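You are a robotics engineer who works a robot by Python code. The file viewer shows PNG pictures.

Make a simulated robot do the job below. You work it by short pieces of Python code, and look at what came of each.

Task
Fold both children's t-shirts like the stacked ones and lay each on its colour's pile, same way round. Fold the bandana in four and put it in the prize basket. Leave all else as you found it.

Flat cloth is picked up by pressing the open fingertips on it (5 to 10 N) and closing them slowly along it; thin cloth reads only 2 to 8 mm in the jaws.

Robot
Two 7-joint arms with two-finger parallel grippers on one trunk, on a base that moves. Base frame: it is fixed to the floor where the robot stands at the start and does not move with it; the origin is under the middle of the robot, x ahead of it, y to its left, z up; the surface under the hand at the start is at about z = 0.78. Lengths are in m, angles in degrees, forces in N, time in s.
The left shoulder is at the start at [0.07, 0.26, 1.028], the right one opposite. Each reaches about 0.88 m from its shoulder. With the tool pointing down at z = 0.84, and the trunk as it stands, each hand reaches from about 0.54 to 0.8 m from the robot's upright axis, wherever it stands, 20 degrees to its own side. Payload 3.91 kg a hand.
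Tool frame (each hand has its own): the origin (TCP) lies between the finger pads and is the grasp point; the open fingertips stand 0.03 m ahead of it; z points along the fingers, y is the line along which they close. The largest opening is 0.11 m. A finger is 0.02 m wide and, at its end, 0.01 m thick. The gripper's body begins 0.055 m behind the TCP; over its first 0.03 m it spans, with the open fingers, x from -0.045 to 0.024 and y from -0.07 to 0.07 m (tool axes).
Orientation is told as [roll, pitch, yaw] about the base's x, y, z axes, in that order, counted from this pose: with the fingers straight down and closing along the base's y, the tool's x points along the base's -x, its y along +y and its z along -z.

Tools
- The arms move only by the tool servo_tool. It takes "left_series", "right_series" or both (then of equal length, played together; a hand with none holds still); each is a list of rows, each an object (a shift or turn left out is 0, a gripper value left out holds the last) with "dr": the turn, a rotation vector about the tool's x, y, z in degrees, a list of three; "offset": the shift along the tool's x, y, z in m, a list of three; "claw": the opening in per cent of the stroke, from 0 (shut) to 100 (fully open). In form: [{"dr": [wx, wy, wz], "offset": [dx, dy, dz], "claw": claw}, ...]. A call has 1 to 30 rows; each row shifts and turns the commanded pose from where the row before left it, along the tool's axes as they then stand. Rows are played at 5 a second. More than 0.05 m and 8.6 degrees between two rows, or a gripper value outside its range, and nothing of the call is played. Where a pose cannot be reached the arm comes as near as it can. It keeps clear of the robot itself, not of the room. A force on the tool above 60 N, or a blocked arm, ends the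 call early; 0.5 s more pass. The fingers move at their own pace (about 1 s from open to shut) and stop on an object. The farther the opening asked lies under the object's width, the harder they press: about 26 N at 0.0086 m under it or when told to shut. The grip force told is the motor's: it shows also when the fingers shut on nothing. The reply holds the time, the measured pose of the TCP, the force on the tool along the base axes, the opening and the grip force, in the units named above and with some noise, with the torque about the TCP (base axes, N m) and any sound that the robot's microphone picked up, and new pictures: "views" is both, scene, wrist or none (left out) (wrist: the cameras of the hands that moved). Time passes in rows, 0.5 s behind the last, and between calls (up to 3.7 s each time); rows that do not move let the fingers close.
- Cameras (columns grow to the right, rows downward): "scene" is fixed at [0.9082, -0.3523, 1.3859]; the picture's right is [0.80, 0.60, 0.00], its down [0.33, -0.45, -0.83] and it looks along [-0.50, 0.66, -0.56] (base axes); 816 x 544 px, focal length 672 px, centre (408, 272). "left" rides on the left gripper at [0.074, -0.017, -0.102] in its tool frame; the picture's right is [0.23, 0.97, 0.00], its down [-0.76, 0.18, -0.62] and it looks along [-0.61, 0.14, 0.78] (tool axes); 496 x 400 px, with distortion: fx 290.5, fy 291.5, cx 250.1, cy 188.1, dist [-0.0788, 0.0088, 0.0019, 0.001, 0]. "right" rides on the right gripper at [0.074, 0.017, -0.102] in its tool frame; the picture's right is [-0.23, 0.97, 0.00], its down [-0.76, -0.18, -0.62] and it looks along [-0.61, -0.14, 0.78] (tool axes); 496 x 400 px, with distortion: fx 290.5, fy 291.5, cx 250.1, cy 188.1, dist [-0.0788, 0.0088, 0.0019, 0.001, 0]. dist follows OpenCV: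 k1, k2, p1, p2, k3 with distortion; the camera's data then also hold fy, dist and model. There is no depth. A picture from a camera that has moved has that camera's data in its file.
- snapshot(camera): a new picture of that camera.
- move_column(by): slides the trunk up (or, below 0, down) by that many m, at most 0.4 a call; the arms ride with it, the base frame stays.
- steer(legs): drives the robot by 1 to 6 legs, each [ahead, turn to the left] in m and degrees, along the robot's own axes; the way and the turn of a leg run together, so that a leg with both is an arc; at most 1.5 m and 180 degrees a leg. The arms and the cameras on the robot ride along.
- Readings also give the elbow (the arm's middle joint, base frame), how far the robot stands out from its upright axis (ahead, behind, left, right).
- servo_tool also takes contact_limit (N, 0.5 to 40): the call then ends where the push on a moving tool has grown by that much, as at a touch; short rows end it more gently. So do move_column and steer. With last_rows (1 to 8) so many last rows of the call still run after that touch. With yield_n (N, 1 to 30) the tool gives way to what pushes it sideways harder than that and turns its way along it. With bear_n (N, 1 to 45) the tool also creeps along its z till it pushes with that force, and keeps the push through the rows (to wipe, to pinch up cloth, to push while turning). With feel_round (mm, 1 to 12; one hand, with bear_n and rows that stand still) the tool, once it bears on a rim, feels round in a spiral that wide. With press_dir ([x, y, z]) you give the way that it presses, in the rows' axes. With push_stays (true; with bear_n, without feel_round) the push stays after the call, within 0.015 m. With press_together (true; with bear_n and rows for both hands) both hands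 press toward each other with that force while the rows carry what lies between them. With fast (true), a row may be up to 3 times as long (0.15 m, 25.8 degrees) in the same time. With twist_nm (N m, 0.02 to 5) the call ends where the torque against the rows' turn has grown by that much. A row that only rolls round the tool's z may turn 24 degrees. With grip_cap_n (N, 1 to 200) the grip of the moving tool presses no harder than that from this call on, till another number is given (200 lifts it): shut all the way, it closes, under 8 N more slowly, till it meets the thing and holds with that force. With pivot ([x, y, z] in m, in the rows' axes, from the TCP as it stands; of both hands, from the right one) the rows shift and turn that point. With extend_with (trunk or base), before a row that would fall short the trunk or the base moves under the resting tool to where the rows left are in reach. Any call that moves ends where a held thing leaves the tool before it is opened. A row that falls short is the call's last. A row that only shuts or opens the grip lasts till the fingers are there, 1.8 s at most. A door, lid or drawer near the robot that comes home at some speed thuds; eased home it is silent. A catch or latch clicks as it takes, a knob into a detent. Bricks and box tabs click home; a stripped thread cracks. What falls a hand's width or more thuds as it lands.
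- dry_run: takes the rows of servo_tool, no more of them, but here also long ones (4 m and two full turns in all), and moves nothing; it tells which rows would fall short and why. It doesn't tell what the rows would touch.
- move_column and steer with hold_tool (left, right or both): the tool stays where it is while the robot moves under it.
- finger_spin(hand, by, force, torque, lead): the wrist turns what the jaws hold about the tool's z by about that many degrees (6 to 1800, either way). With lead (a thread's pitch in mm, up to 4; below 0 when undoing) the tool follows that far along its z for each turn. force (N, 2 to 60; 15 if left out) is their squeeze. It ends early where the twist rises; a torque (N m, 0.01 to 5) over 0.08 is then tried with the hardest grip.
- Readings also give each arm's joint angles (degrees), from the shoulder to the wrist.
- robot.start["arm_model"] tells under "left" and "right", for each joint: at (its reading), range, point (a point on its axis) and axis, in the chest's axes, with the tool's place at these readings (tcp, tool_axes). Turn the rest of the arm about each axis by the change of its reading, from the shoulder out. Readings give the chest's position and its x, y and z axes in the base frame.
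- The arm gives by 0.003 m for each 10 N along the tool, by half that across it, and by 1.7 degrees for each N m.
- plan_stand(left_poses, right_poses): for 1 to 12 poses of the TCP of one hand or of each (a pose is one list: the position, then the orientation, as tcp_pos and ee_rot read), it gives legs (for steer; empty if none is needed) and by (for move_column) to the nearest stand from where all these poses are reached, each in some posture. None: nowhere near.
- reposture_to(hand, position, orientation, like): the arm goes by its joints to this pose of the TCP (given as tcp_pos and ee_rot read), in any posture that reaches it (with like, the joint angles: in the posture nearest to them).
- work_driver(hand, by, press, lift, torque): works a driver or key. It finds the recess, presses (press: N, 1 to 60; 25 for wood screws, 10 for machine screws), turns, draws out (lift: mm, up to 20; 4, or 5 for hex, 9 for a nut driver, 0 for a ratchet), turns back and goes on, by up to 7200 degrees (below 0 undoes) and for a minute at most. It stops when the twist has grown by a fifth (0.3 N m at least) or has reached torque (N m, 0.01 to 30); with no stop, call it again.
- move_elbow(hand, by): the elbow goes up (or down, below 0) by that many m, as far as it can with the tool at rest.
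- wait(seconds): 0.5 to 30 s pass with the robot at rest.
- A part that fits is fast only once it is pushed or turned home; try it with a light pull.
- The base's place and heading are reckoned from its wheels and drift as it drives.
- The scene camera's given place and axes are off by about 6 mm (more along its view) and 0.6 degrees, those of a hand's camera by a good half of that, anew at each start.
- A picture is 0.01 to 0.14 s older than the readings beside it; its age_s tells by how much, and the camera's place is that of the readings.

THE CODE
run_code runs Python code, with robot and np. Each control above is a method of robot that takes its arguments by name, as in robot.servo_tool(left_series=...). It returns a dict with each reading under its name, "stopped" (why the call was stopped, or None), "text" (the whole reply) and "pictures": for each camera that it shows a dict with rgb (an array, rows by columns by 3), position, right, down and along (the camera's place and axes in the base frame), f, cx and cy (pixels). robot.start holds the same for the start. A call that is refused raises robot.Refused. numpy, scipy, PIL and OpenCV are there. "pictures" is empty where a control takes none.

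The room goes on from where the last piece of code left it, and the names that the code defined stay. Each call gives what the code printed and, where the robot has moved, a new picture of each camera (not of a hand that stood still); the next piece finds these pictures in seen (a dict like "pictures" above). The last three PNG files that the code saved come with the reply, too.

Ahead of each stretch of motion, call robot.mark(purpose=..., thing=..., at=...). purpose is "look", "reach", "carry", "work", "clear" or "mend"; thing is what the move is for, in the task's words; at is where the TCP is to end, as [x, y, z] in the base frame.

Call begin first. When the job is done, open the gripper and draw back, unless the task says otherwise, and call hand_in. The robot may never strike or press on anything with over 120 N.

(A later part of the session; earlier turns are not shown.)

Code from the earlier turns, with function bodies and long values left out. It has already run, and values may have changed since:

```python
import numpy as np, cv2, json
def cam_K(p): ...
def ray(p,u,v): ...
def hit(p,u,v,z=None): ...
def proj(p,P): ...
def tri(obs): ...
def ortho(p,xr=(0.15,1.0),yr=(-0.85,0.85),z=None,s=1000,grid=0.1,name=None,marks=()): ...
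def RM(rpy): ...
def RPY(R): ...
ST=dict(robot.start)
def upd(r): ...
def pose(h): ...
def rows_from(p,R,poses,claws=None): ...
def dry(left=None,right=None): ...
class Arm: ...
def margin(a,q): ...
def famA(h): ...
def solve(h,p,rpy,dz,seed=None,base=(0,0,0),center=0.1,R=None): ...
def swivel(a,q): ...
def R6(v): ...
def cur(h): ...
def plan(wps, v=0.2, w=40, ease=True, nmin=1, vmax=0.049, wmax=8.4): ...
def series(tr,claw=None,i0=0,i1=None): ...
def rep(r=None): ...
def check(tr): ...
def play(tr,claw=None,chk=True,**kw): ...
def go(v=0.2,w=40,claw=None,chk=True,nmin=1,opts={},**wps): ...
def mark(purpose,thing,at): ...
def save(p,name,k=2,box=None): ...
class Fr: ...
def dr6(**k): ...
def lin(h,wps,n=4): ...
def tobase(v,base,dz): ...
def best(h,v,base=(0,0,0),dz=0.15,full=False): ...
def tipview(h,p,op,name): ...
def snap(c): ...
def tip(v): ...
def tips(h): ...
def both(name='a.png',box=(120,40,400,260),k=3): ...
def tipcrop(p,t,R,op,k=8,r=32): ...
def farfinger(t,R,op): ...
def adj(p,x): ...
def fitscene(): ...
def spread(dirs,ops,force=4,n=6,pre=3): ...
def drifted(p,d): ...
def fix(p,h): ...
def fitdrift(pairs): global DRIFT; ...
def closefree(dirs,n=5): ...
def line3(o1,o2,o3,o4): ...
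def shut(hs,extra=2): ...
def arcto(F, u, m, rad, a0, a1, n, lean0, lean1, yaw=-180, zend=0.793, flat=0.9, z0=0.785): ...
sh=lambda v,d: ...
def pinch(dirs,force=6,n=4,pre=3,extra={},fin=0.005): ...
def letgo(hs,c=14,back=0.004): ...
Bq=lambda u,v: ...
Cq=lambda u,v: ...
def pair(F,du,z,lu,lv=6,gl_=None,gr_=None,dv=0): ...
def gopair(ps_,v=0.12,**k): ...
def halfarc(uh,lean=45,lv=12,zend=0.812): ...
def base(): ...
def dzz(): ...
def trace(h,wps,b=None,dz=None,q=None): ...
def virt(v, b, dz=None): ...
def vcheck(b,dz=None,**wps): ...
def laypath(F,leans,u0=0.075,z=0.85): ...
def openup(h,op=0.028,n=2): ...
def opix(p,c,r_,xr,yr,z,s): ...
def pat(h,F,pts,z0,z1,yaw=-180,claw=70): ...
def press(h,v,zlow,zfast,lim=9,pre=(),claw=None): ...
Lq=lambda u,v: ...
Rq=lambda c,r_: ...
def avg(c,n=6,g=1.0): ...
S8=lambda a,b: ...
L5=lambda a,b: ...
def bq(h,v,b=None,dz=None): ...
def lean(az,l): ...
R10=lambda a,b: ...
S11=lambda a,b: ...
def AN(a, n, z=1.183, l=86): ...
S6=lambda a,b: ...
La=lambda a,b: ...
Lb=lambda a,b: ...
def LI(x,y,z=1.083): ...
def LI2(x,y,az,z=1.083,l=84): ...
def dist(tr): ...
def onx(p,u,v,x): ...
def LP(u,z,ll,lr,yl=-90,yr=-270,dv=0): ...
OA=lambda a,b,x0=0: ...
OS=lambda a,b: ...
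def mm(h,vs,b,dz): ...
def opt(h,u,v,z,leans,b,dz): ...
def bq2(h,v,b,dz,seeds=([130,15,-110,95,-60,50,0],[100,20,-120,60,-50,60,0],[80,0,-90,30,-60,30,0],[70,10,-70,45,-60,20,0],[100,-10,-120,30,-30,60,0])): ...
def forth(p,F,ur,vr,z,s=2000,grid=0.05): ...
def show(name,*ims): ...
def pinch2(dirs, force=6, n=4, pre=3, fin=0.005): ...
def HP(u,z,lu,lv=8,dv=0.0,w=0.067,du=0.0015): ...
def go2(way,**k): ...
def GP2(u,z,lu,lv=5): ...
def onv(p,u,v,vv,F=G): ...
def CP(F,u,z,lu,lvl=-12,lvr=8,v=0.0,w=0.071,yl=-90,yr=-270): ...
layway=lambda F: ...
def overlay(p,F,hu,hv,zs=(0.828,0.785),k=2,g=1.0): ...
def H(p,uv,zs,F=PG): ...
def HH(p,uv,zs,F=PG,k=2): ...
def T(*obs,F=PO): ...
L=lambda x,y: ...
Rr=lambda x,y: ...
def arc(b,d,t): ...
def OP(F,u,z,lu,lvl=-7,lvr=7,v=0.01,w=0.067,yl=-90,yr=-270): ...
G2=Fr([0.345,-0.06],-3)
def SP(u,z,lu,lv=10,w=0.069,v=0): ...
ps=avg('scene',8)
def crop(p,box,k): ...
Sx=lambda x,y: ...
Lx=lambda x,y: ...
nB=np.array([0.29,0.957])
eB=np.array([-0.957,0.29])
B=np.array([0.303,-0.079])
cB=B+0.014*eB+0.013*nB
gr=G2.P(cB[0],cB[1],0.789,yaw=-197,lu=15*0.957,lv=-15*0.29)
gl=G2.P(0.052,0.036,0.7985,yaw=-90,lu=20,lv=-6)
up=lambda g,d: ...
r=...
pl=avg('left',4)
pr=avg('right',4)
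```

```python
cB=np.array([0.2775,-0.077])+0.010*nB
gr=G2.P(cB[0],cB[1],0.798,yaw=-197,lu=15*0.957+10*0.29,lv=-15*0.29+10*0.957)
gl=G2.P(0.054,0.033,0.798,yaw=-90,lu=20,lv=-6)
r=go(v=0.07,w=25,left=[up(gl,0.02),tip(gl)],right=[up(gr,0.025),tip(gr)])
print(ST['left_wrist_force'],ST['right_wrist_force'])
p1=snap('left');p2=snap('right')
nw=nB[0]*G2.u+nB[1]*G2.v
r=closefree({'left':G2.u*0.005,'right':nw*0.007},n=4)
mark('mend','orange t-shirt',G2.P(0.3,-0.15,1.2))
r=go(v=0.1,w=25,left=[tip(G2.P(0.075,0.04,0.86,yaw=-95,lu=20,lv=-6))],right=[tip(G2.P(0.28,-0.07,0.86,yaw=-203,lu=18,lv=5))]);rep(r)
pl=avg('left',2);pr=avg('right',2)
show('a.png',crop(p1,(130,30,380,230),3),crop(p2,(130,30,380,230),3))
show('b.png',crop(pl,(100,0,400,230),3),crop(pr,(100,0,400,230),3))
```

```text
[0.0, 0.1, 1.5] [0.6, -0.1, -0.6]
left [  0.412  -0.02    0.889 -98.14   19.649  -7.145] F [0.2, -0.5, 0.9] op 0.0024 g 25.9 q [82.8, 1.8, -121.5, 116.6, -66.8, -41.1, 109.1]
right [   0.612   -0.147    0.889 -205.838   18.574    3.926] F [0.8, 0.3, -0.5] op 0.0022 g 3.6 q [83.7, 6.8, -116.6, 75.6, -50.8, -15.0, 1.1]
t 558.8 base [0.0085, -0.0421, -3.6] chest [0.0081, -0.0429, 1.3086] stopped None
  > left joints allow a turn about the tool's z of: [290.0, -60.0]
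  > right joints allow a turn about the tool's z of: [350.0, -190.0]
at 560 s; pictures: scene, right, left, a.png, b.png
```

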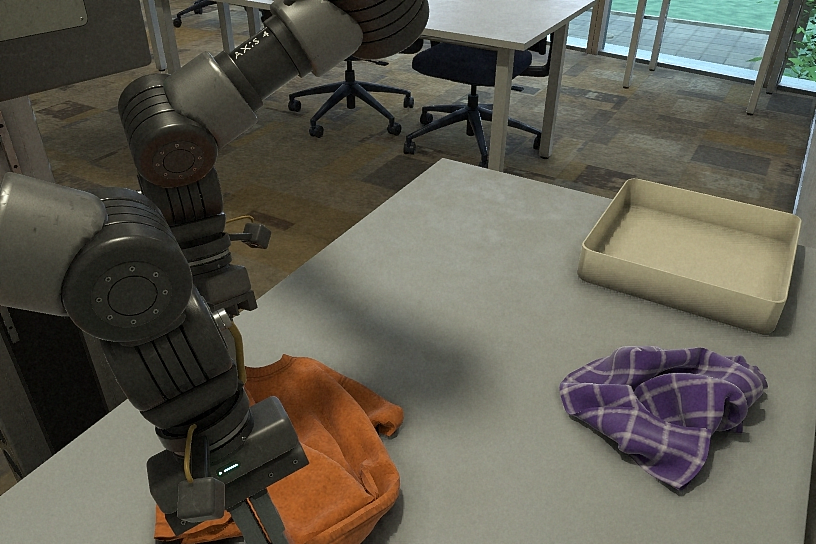

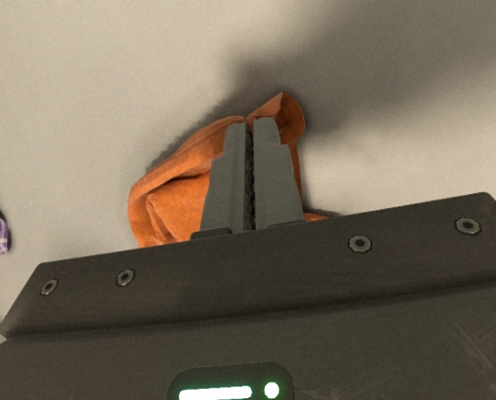

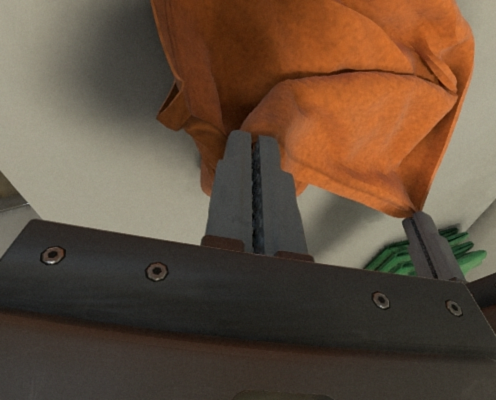

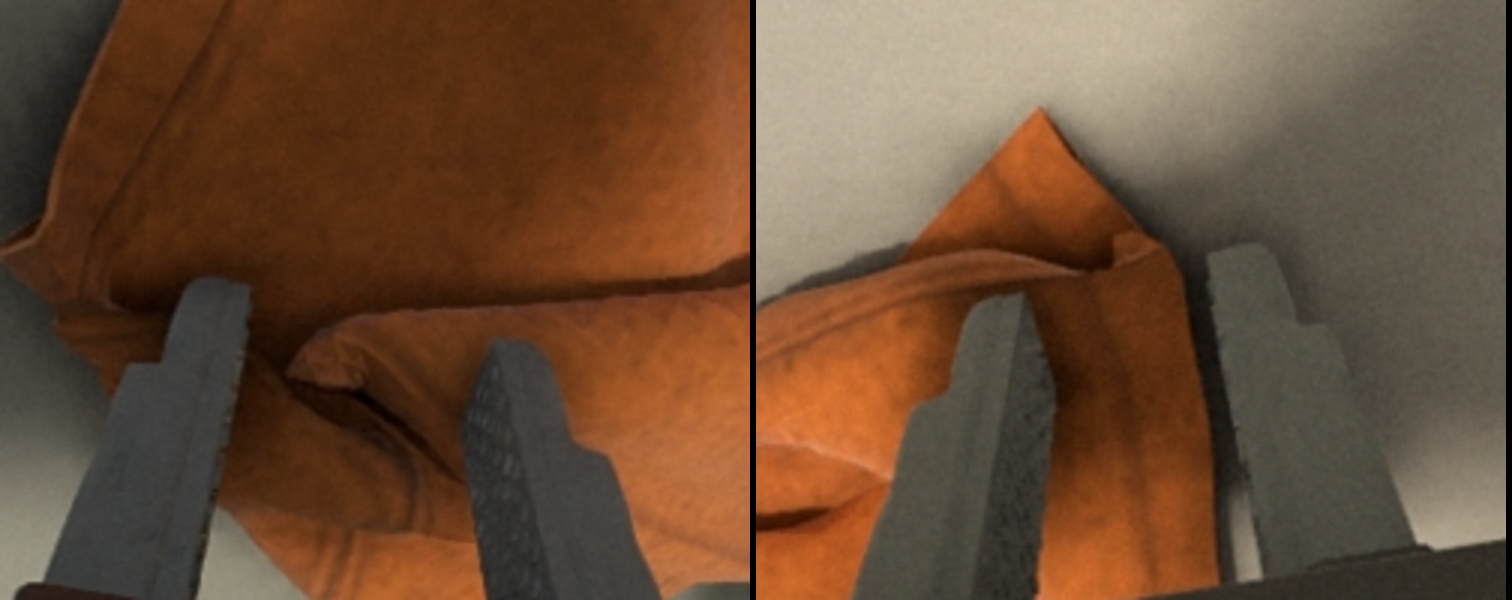

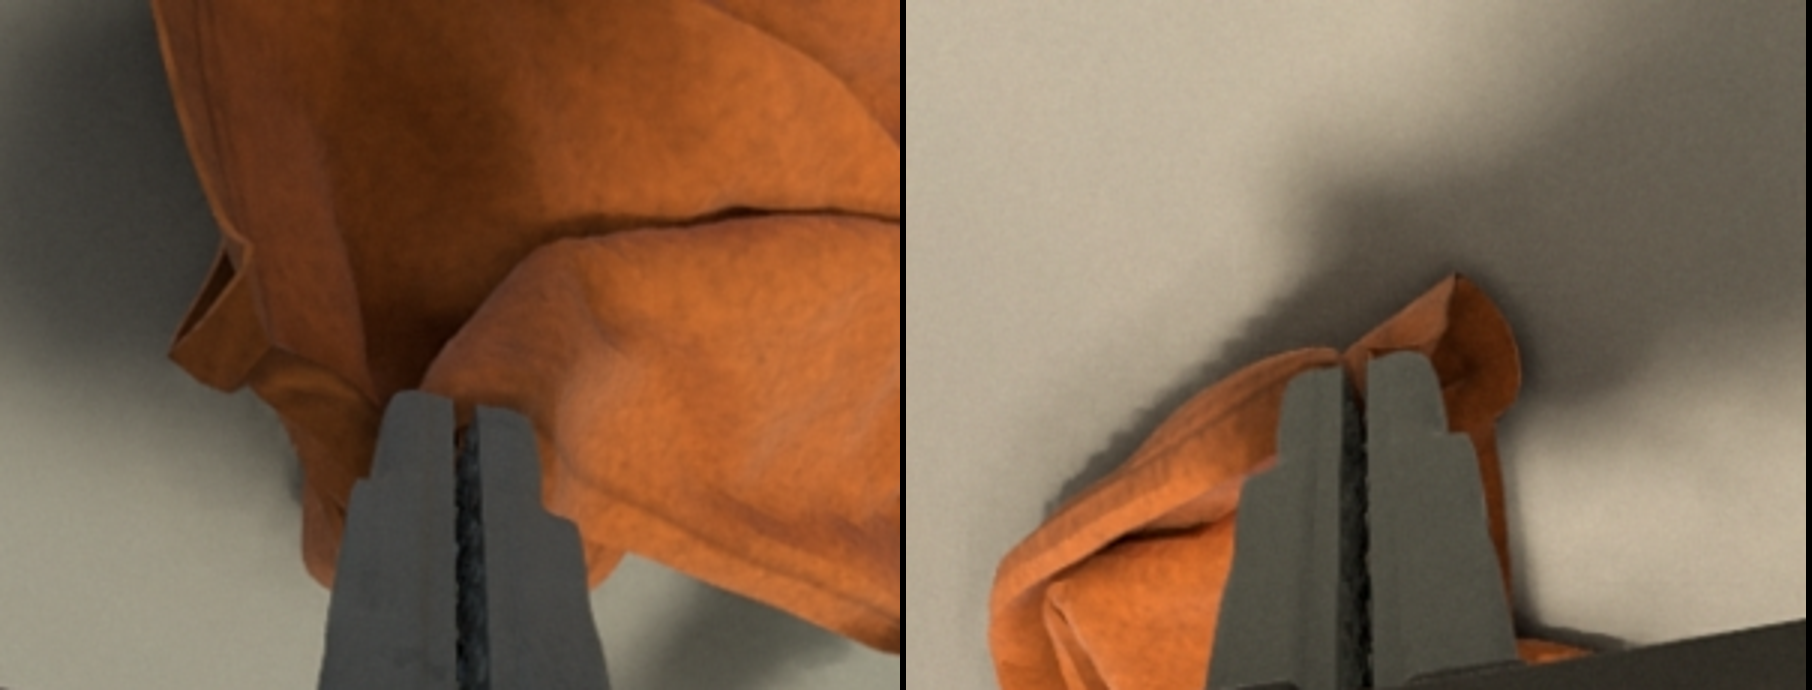

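```python
print(proj(pl,np.r_[G2(-0.002,0.058),0.799]), proj(pl,np.r_[G2(0.13,-0.11),0.79]))
pl=avg('left',6,1.3);ps=avg('scene',4)
show('a.png',crop(pl,(100,0,400,240),4))
show('b.png',crop(ps,(130,300,430,544),4))
```

```text
[85.44730703 66.87859043] [254.15909284 214.9922079 ]
at 560 s; pictures: a.png, b.png
```

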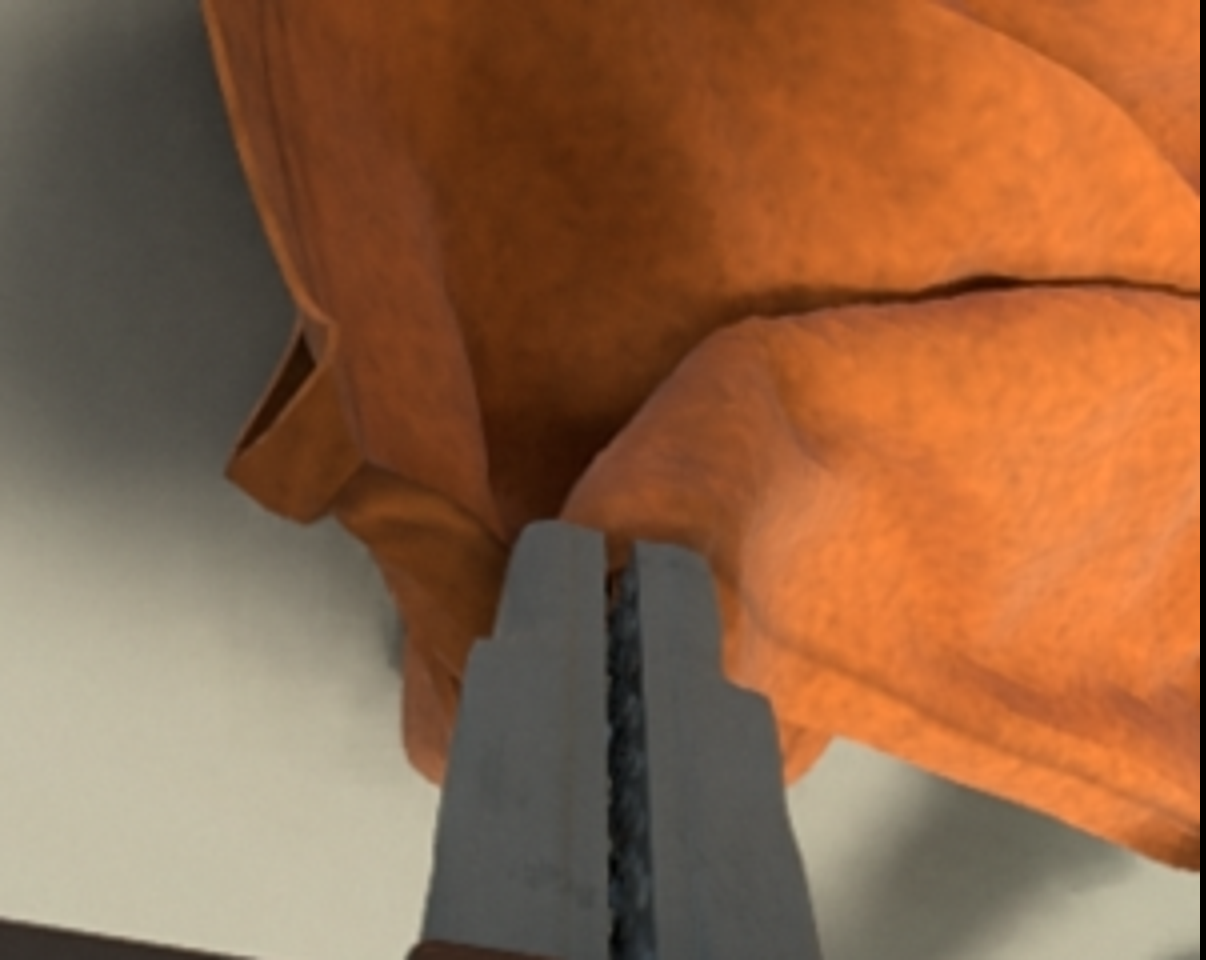

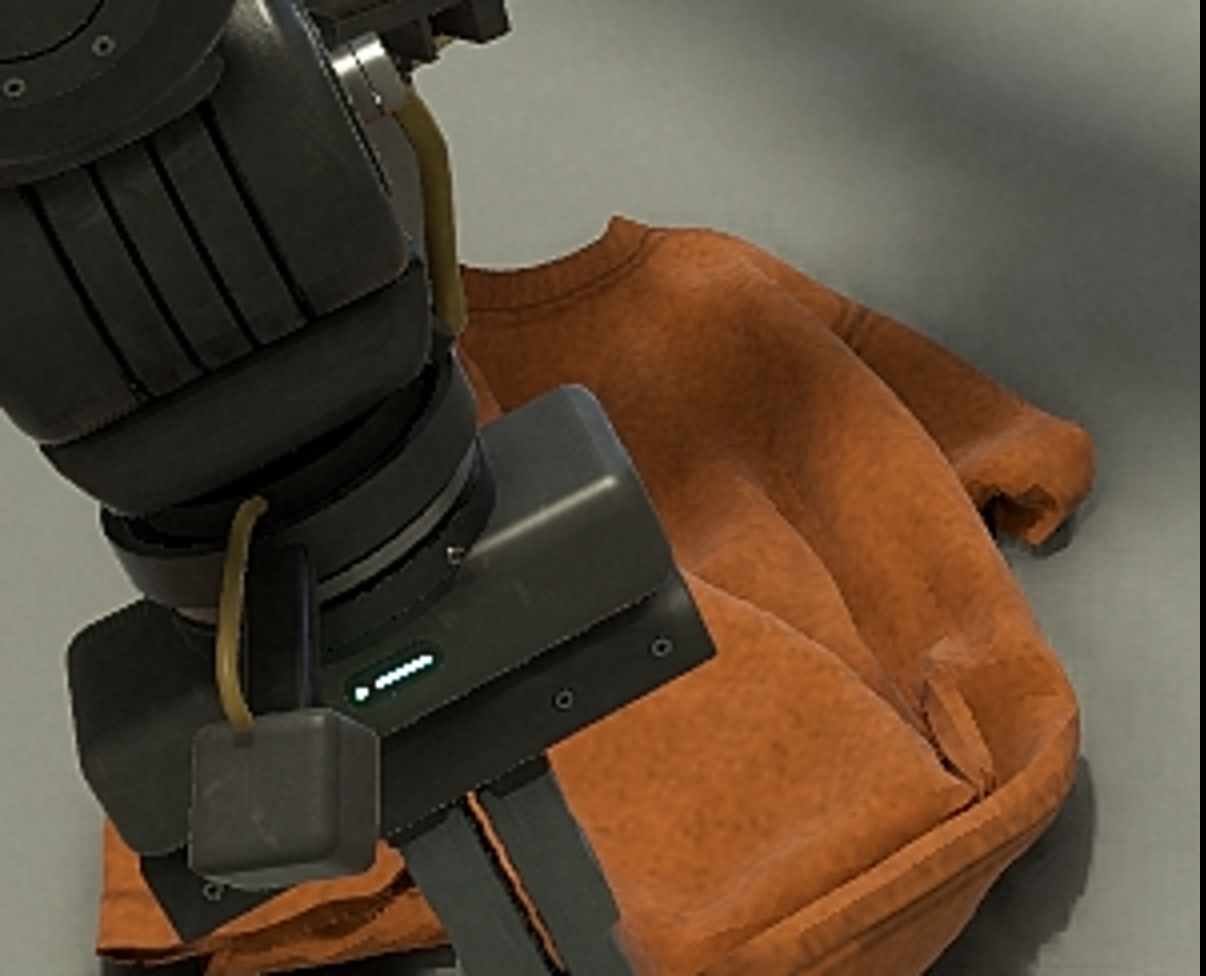

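```python
mark('mend','orange t-shirt hem corner',tip(G2.P(0.06,0.04,0.815)))
r=go(v=0.1,w=25,left=[tip(G2.P(0.062,0.04,0.816,yaw=-92,lu=20,lv=-6))],right=[tip(G2.P(0.295,-0.075,0.89,yaw=-203,lu=18,lv=5))])
r=upd(robot.servo_tool(left_series=[{'claw':14},{'claw':24},{'claw':32}]))
pl=avg('left',5,1.3);ps=avg('scene',3)
show('a.png',crop(pl,(100,0,400,240),4))
```

```text
at 563 s; pictures: scene, right, left, a.png
```

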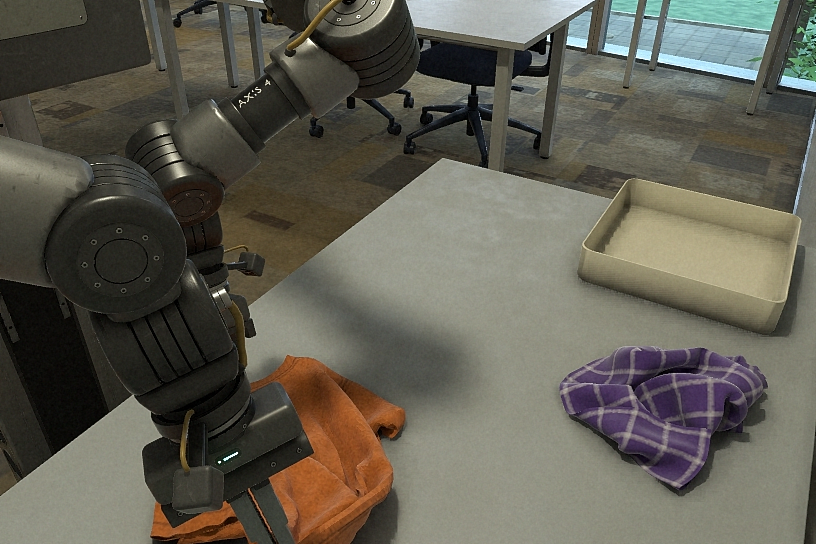

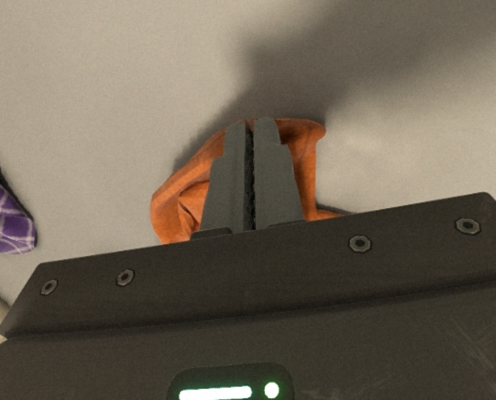

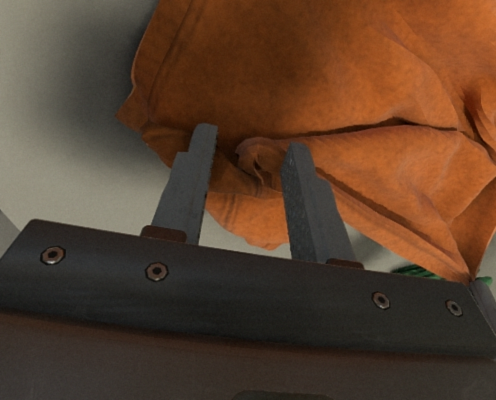

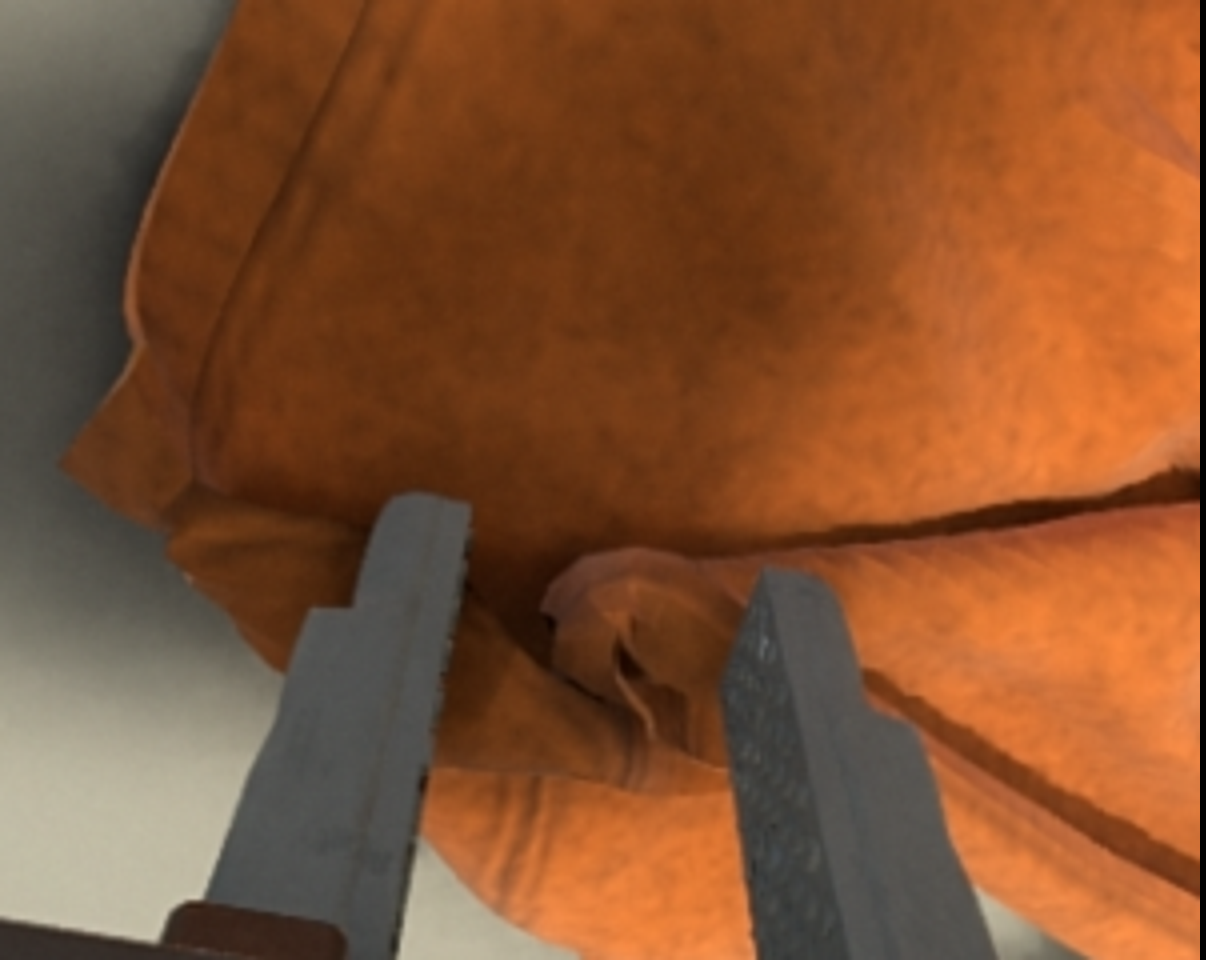

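```python
r=go(v=0.11,w=40,left=[tip(G2.P(0.048,0.042,0.85,yaw=-94,lu=18,lv=-6)),tip(G2.P(0.05,0.05,0.88,yaw=-115,lu=14,lv=-6))],right=[tip(G2.P(0.29,-0.065,0.92,yaw=-205,lu=20,lv=5)),tip(G2.P(0.28,-0.03,1.03,yaw=-210,lu=28,lv=10))]);rep(r)
pl1=avg('left',4,1.3);ps=avg('scene',3)
show('a.png',crop(pl1,(100,0,496,260),3),crop(ps,(130,300,430,544),3))
```

```text
left [   0.39    -0.009    0.909 -117.967   13.75    -6.728] F [0.1, -0.1, 0.7] op 0.0355 g 0.0 q [86.5, 3.1, -120.8, 121.8, -65.7, -34.1, 91.7]
right [   0.609   -0.108    1.056 -212.871   28.1      8.477] F [1.1, -0.2, -1.1] op 0.002 g 3.8 q [99.1, 9.4, -107.6, 94.4, -60.3, -18.8, 22.6]
t 565.0 base [0.0085, -0.0421, -3.6] chest [0.008, -0.0429, 1.3082] stopped None
  > left joints allow a turn about the tool's z of: [270.0, -80.0]
  > right joints allow a turn about the tool's z of: [160.0, -210.0]
at 567 s; pictures: scene, right, left
```

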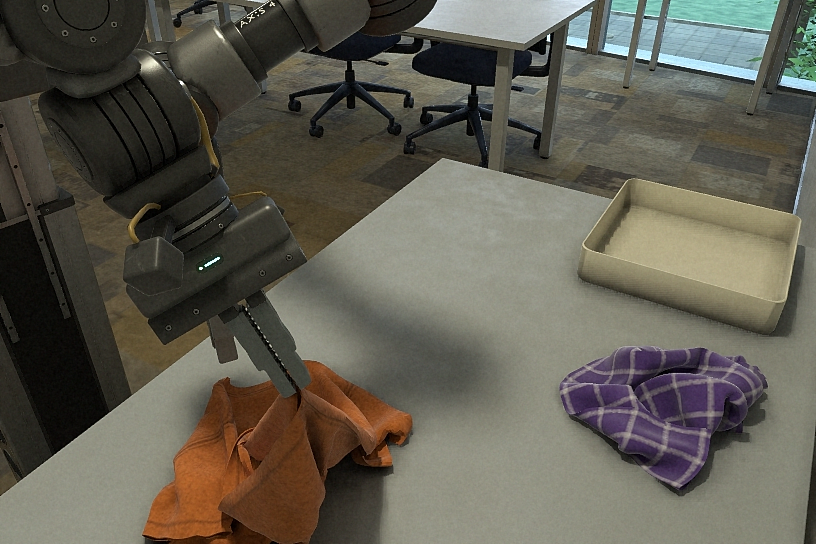

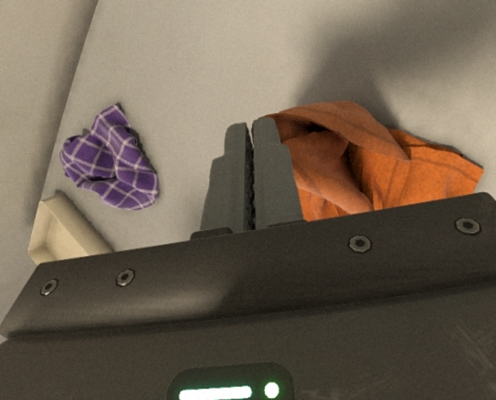

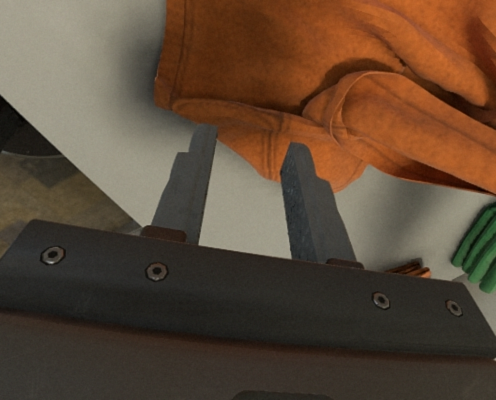

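```python
pl1=avg('left',8,1.3);ps=avg('scene',8,1.2)
show('a.png',crop(pl1,(240,20,496,220),5))
show('b.png',crop(ps,(180,360,400,544),6))
```

```text
at 567 s; pictures: a.png, b.png
```

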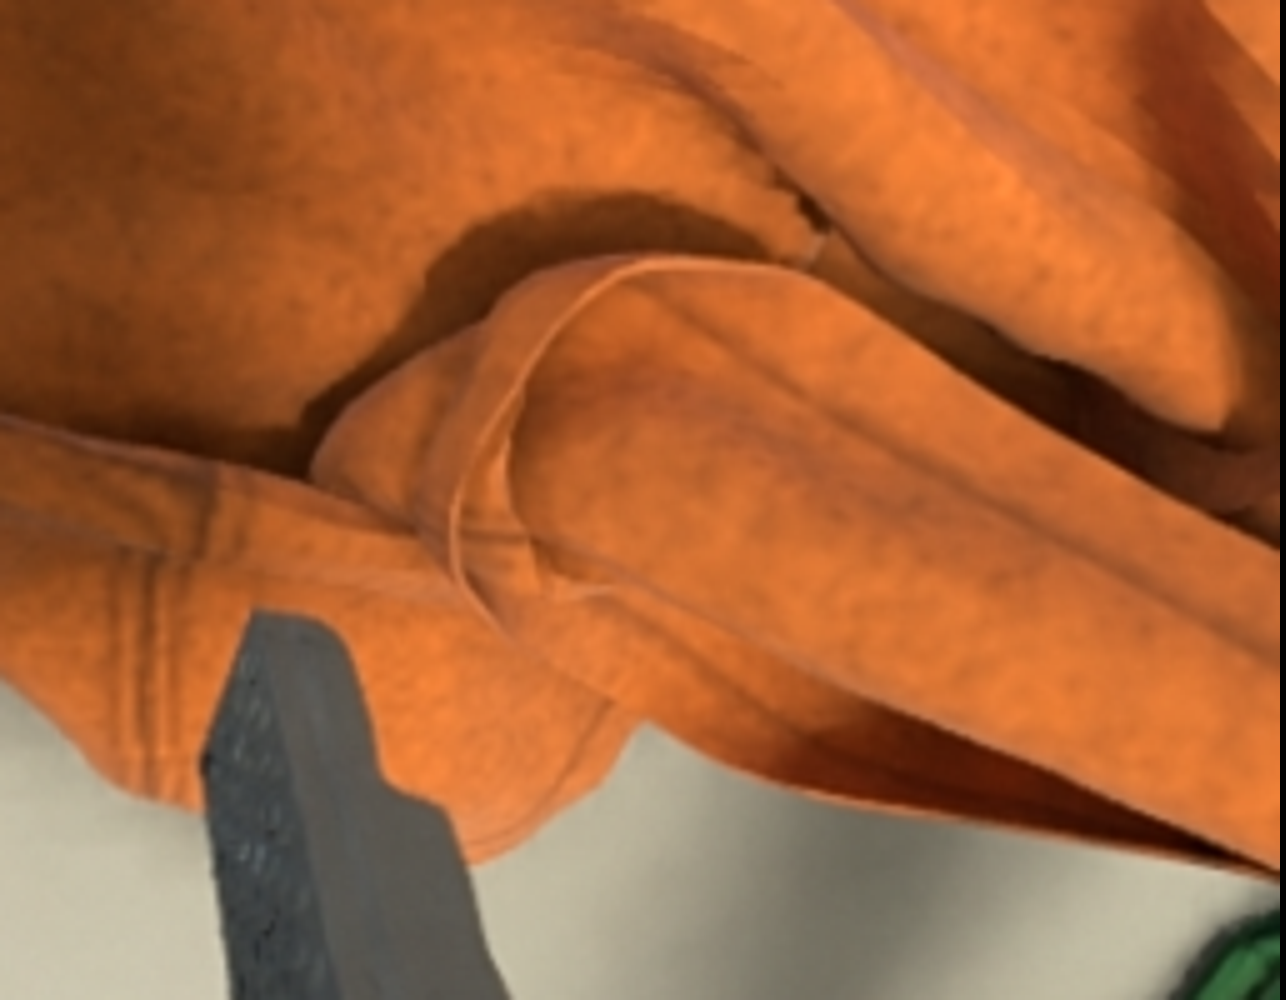

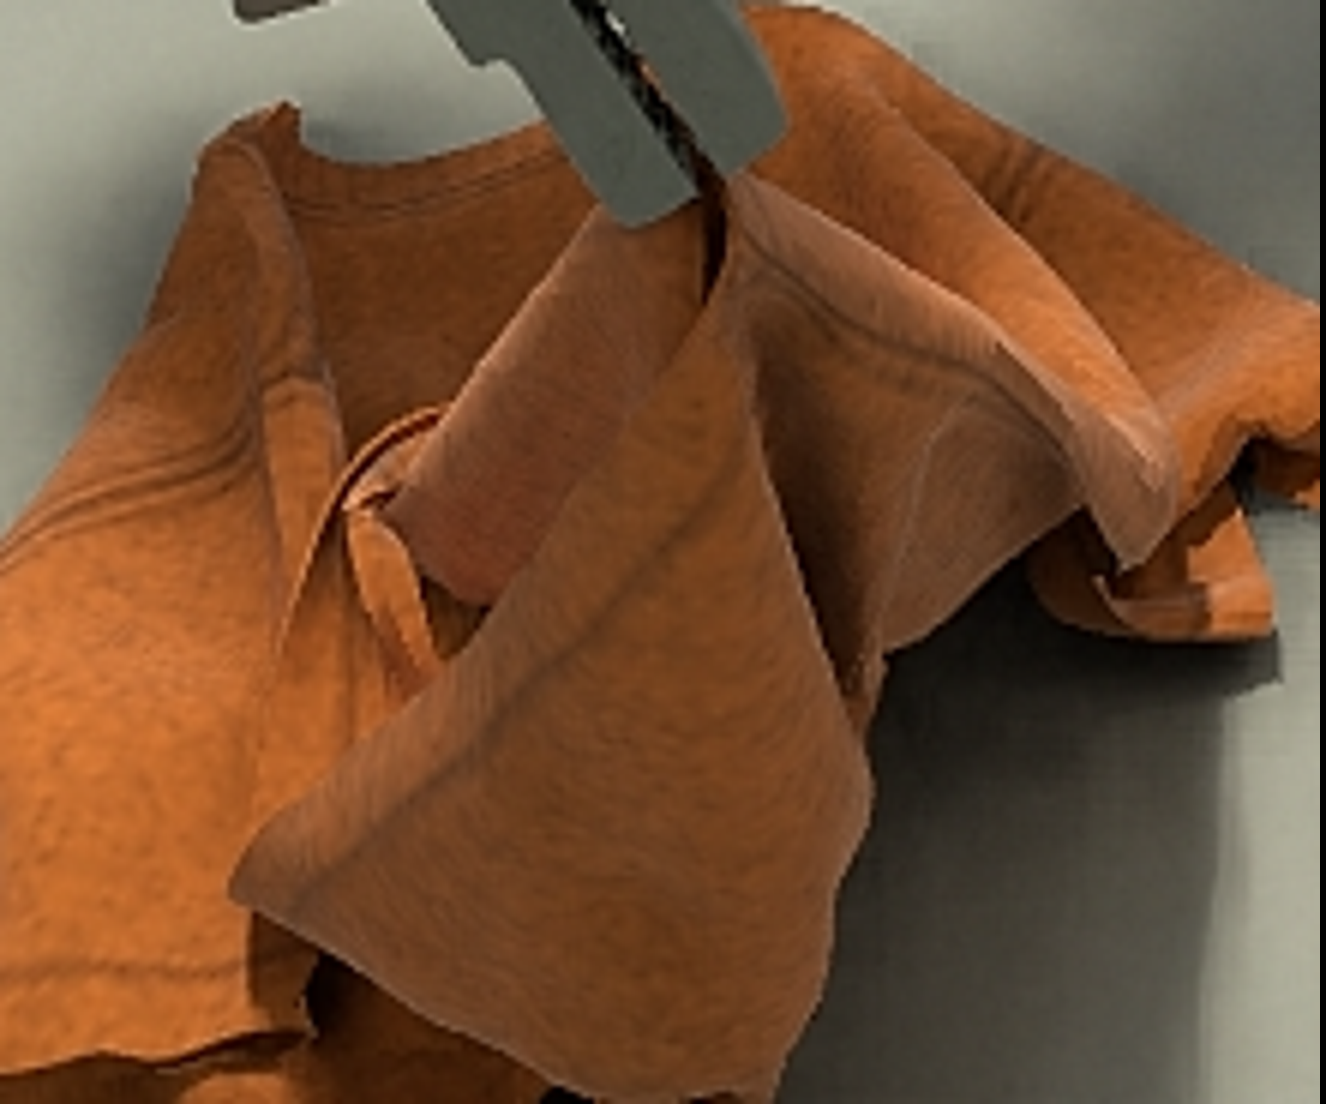

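```python
Sx=lambda x,y:(ps,180+x/6-.5,360+y/6-.5);Lx=lambda x,y:(pl1,240+x/5-.5,20+y/5-.5)
print('seam');XA=T(Sx(337,487),Lx(455,535),F=G2)
print('ridge armhole');T(Sx(325,385),Lx(215,465),F=G2)
# match the hem edge curves of both views
def curve_match(c1,c2,p1,p2):
    c2=np.array(c2,float);t=np.r_[0,np.cumsum(np.linalg.norm(np.diff(c2,axis=0),axis=1))];tt=np.linspace(0,t[-1],200);C=np.c_[np.interp(tt,t,c2[:,0]),np.interp(tt,t,c2[:,1])]
    for q in c1:
        res=[tri([p1(*q),p2(*c)]) for c in C];e=np.array([r_[1][0] for r_ in res])
        idx=[i for i in range(len(e)) if e[i]<0.003 and e[i]<=e[max(i-1,0)] and e[i]<=e[min(i+1,len(e)-1)]]
        print(q,[(C[i].round().tolist(),G2.inv(res[i][0]).round(3).tolist(),round(res[i][0][2],3)) for i in idx])
curve_match([(800,272),(650,258),(560,325),(490,430),(455,535),(480,600),(560,665),(640,718),(800,795),(1100,845)],[(600,205),(440,408),(400,418),(360,450),(335,490),(300,590),(275,660),(255,760),(250,850)],Lx,Sx)
```

```text
seam
[0.122 0.002] z 0.822 [0.0039 0.0039]
ridge armhole
[0.089 0.021] z 0.81 [0.0025 0.0025]
(800, 272) []
(650, 258) [([600.0, 205.0], [0.131, 0.059], np.float64(0.856))]
(560, 325) [([569.0, 245.0], [0.126, 0.051], np.float64(0.848))]
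(490, 430) [([480.0, 357.0], [0.124, 0.03], np.float64(0.834))]
(455, 535) [([389.0, 427.0], [0.121, 0.011], np.float64(0.83))]
(480, 600) [([343.0, 477.0], [0.125, -0.002], np.float64(0.83))]
(560, 665) [([314.0, 549.0], [0.137, -0.018], np.float64(0.834)), ([250.0, 850.0], [0.157, -0.05], np.float64(0.801))]
(640, 718) [([299.0, 593.0], [0.148, -0.028], np.float64(0.841)), ([250.0, 850.0], [0.166, -0.056], np.float64(0.815))]
(800, 795) [([316.0, 545.0], [0.162, -0.031], np.float64(0.865)), ([250.0, 850.0], [0.185, -0.064], np.float64(0.84))]
(1100, 845) [([428.0, 411.0], [0.182, -0.018], np.float64(0.901))]
at 567 s; pictures: none, as the robot has not moved
```

```python
r=go(v=0.08,w=30,claw={'left':26},left=[tip(G2.P(0.112,0.008,0.878,yaw=-90,lu=14,lv=-5))],right=[tip(G2.P(0.28,-0.03,1.05,yaw=-210,lu=28,lv=10))]);rep(r)
pl2=avg('left',8,1.3);ps=avg('scene',8,1.2)
show('a.png',crop(pl2,(160,20,416,220),5))
show('b.png',crop(ps,(180,360,400,544),6))
```

```text
left [  0.45   -0.055   0.908 -92.898  13.698  -5.649] F [0.0, -0.1, 0.9] op 0.0286 g 0.0 q [85.1, 1.6, -115.0, 105.6, -65.3, -26.1, 103.0]
right [   0.609   -0.108    1.076 -212.864   28.46     8.808] F [0.6, 0.4, -0.9] op 0.002 g 3.7 q [100.8, 9.9, -106.3, 95.3, -61.6, -17.5, 23.3]
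t 568.2 base [0.0085, -0.0421, -3.6] chest [0.008, -0.0427, 1.3082] stopped None
  > left joints allow a turn about the tool's z of: [280.0, -70.0]
  > right joints allow a turn about the tool's z of: [150.0, -210.0]
at 569 s; pictures: scene, right, left, a.png, b.png
```

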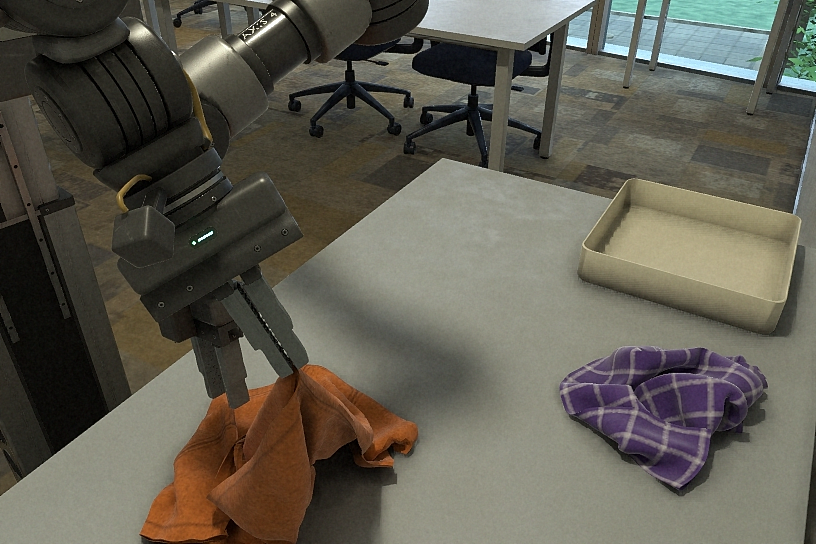

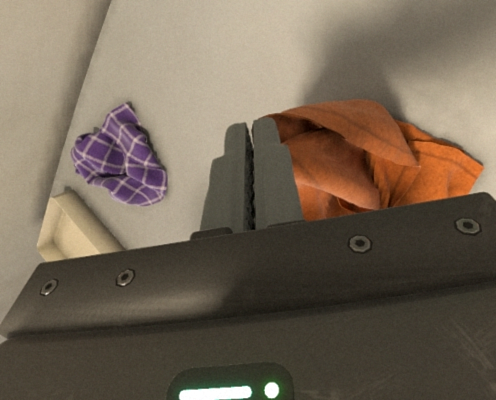

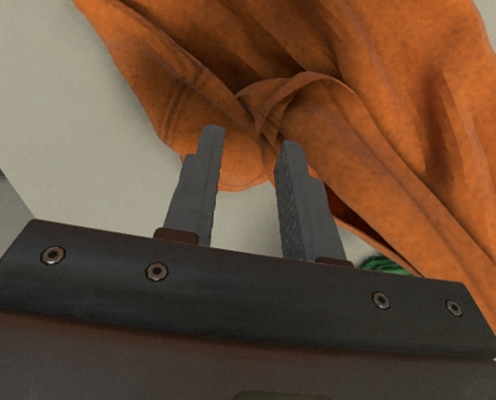

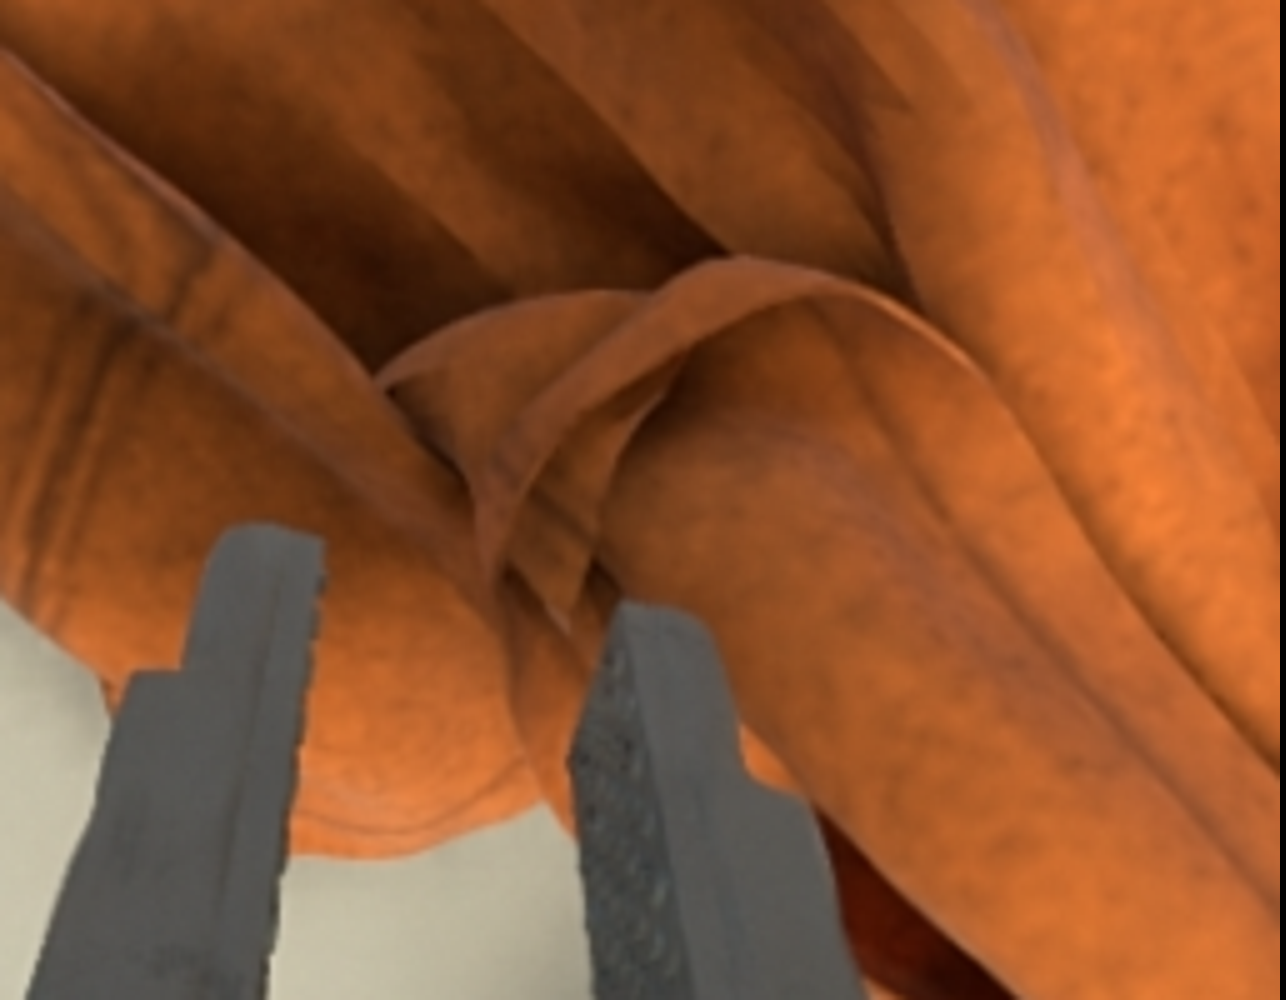

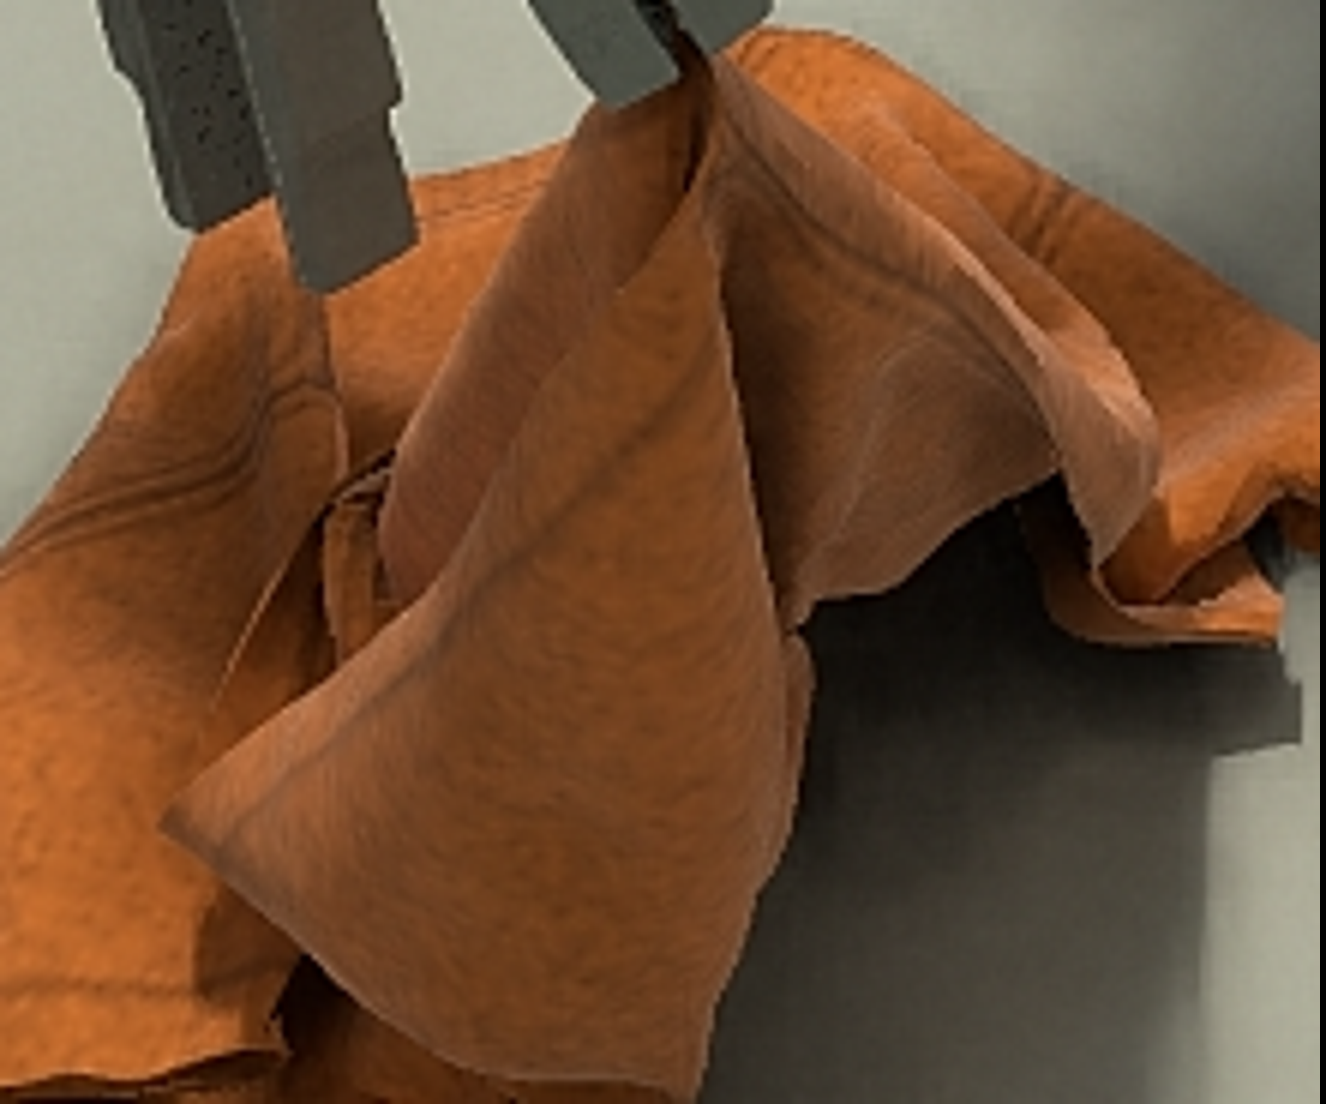

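```python
t,R=pose('left');tp=t+0.03*R[:,2];y=R[:,1]*np.sign(R[0,1]);x=R[:,0]*np.sign(R[1,0]);op=ST['left_opening']
P1=tp+y*(op/2+0.009)-x*0.01;P2=tp+y*(op/2+0.009)+x*0.01
S6=lambda x,y:(180+x/6-.5,360+y/6-.5)
print(proj(ps,P1),S6(318,297),proj(ps,P2),S6(417,243))
t,R=pose('right');tr_=t+0.03*R[:,2];print(proj(ps,tr_),S6(695,70))
fitdrift([((P1+P2)/2,S6(368,270))])
ps=avg('scene',4,1.2)
Sx=lambda x,y:(ps,180+x/6-.5,360+y/6-.5);Lx=lambda x,y:(pl2,160+x/5-.5,20+y/5-.5)
curve_match([(800,290),(700,340),(600,400),(530,487),(500,580),(510,700),(545,800)],[(560,160),(400,440),(390,452),(335,495),(300,545),(260,620),(225,685),(195,770)],Lx,Sx)
for z in (0.82,0.825,0.83,0.835): print(z,G2.inv(hit(*Lx(530,487),z)).round(3))
print('ridge armhole');T(Sx(320,390),Lx(213,245),F=G2)
```

```text
[236.34713475 406.33643988] (232.5, 409.0) [252.23235737 397.04583699] (249.0, 400.0)
[297.69432302 361.12163968] (295.3333333333333, 371.1666666666667)
drift [ 0.0017 -0.0018  0.5766] res px [ 0.  -0.1]
(800, 290) [([560.0, 160.0], [0.134, 0.051], np.float64(0.879))]
(700, 340) [([519.0, 232.0], [0.133, 0.041], np.float64(0.868))]
(600, 400) [([458.0, 339.0], [0.132, 0.025], np.float64(0.852))]
(530, 487) [([381.0, 459.0], [0.133, 0.005], np.float64(0.838))]
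(500, 580) [([310.0, 530.0], [0.134, -0.011], np.float64(0.835))]
(510, 700) [([225.0, 685.0], [0.145, -0.038], np.float64(0.828))]
(545, 800) [([195.0, 770.0], [0.156, -0.054], np.float64(0.831))]
0.82 [ 0.141 -0.005]
0.825 [ 0.139 -0.002]
0.83 [0.137 0.   ]
0.835 [0.134 0.003]
ridge armhole
[0.091 0.021] z 0.815 [0.001 0.001]
at 569 s; pictures: none, as the robot has not moved
```

```python
g=G2.P(0.1315,0.005,0.8255,yaw=-90,lu=10,lv=-4)
mark('reach','orange t-shirt hem corner',tip(g))
r=go(v=0.06,w=25,claw={'left':20},left=[up(g,0.025),tip(g)],nmin=5)
pl=avg('left',5,1.3);ps=avg('scene',5,1.2)
show('a.png',crop(pl,(160,20,360,220),4),crop(ps,(180,380,300,510),6))
```

```text
at 571 s; pictures: scene, left, a.png
```

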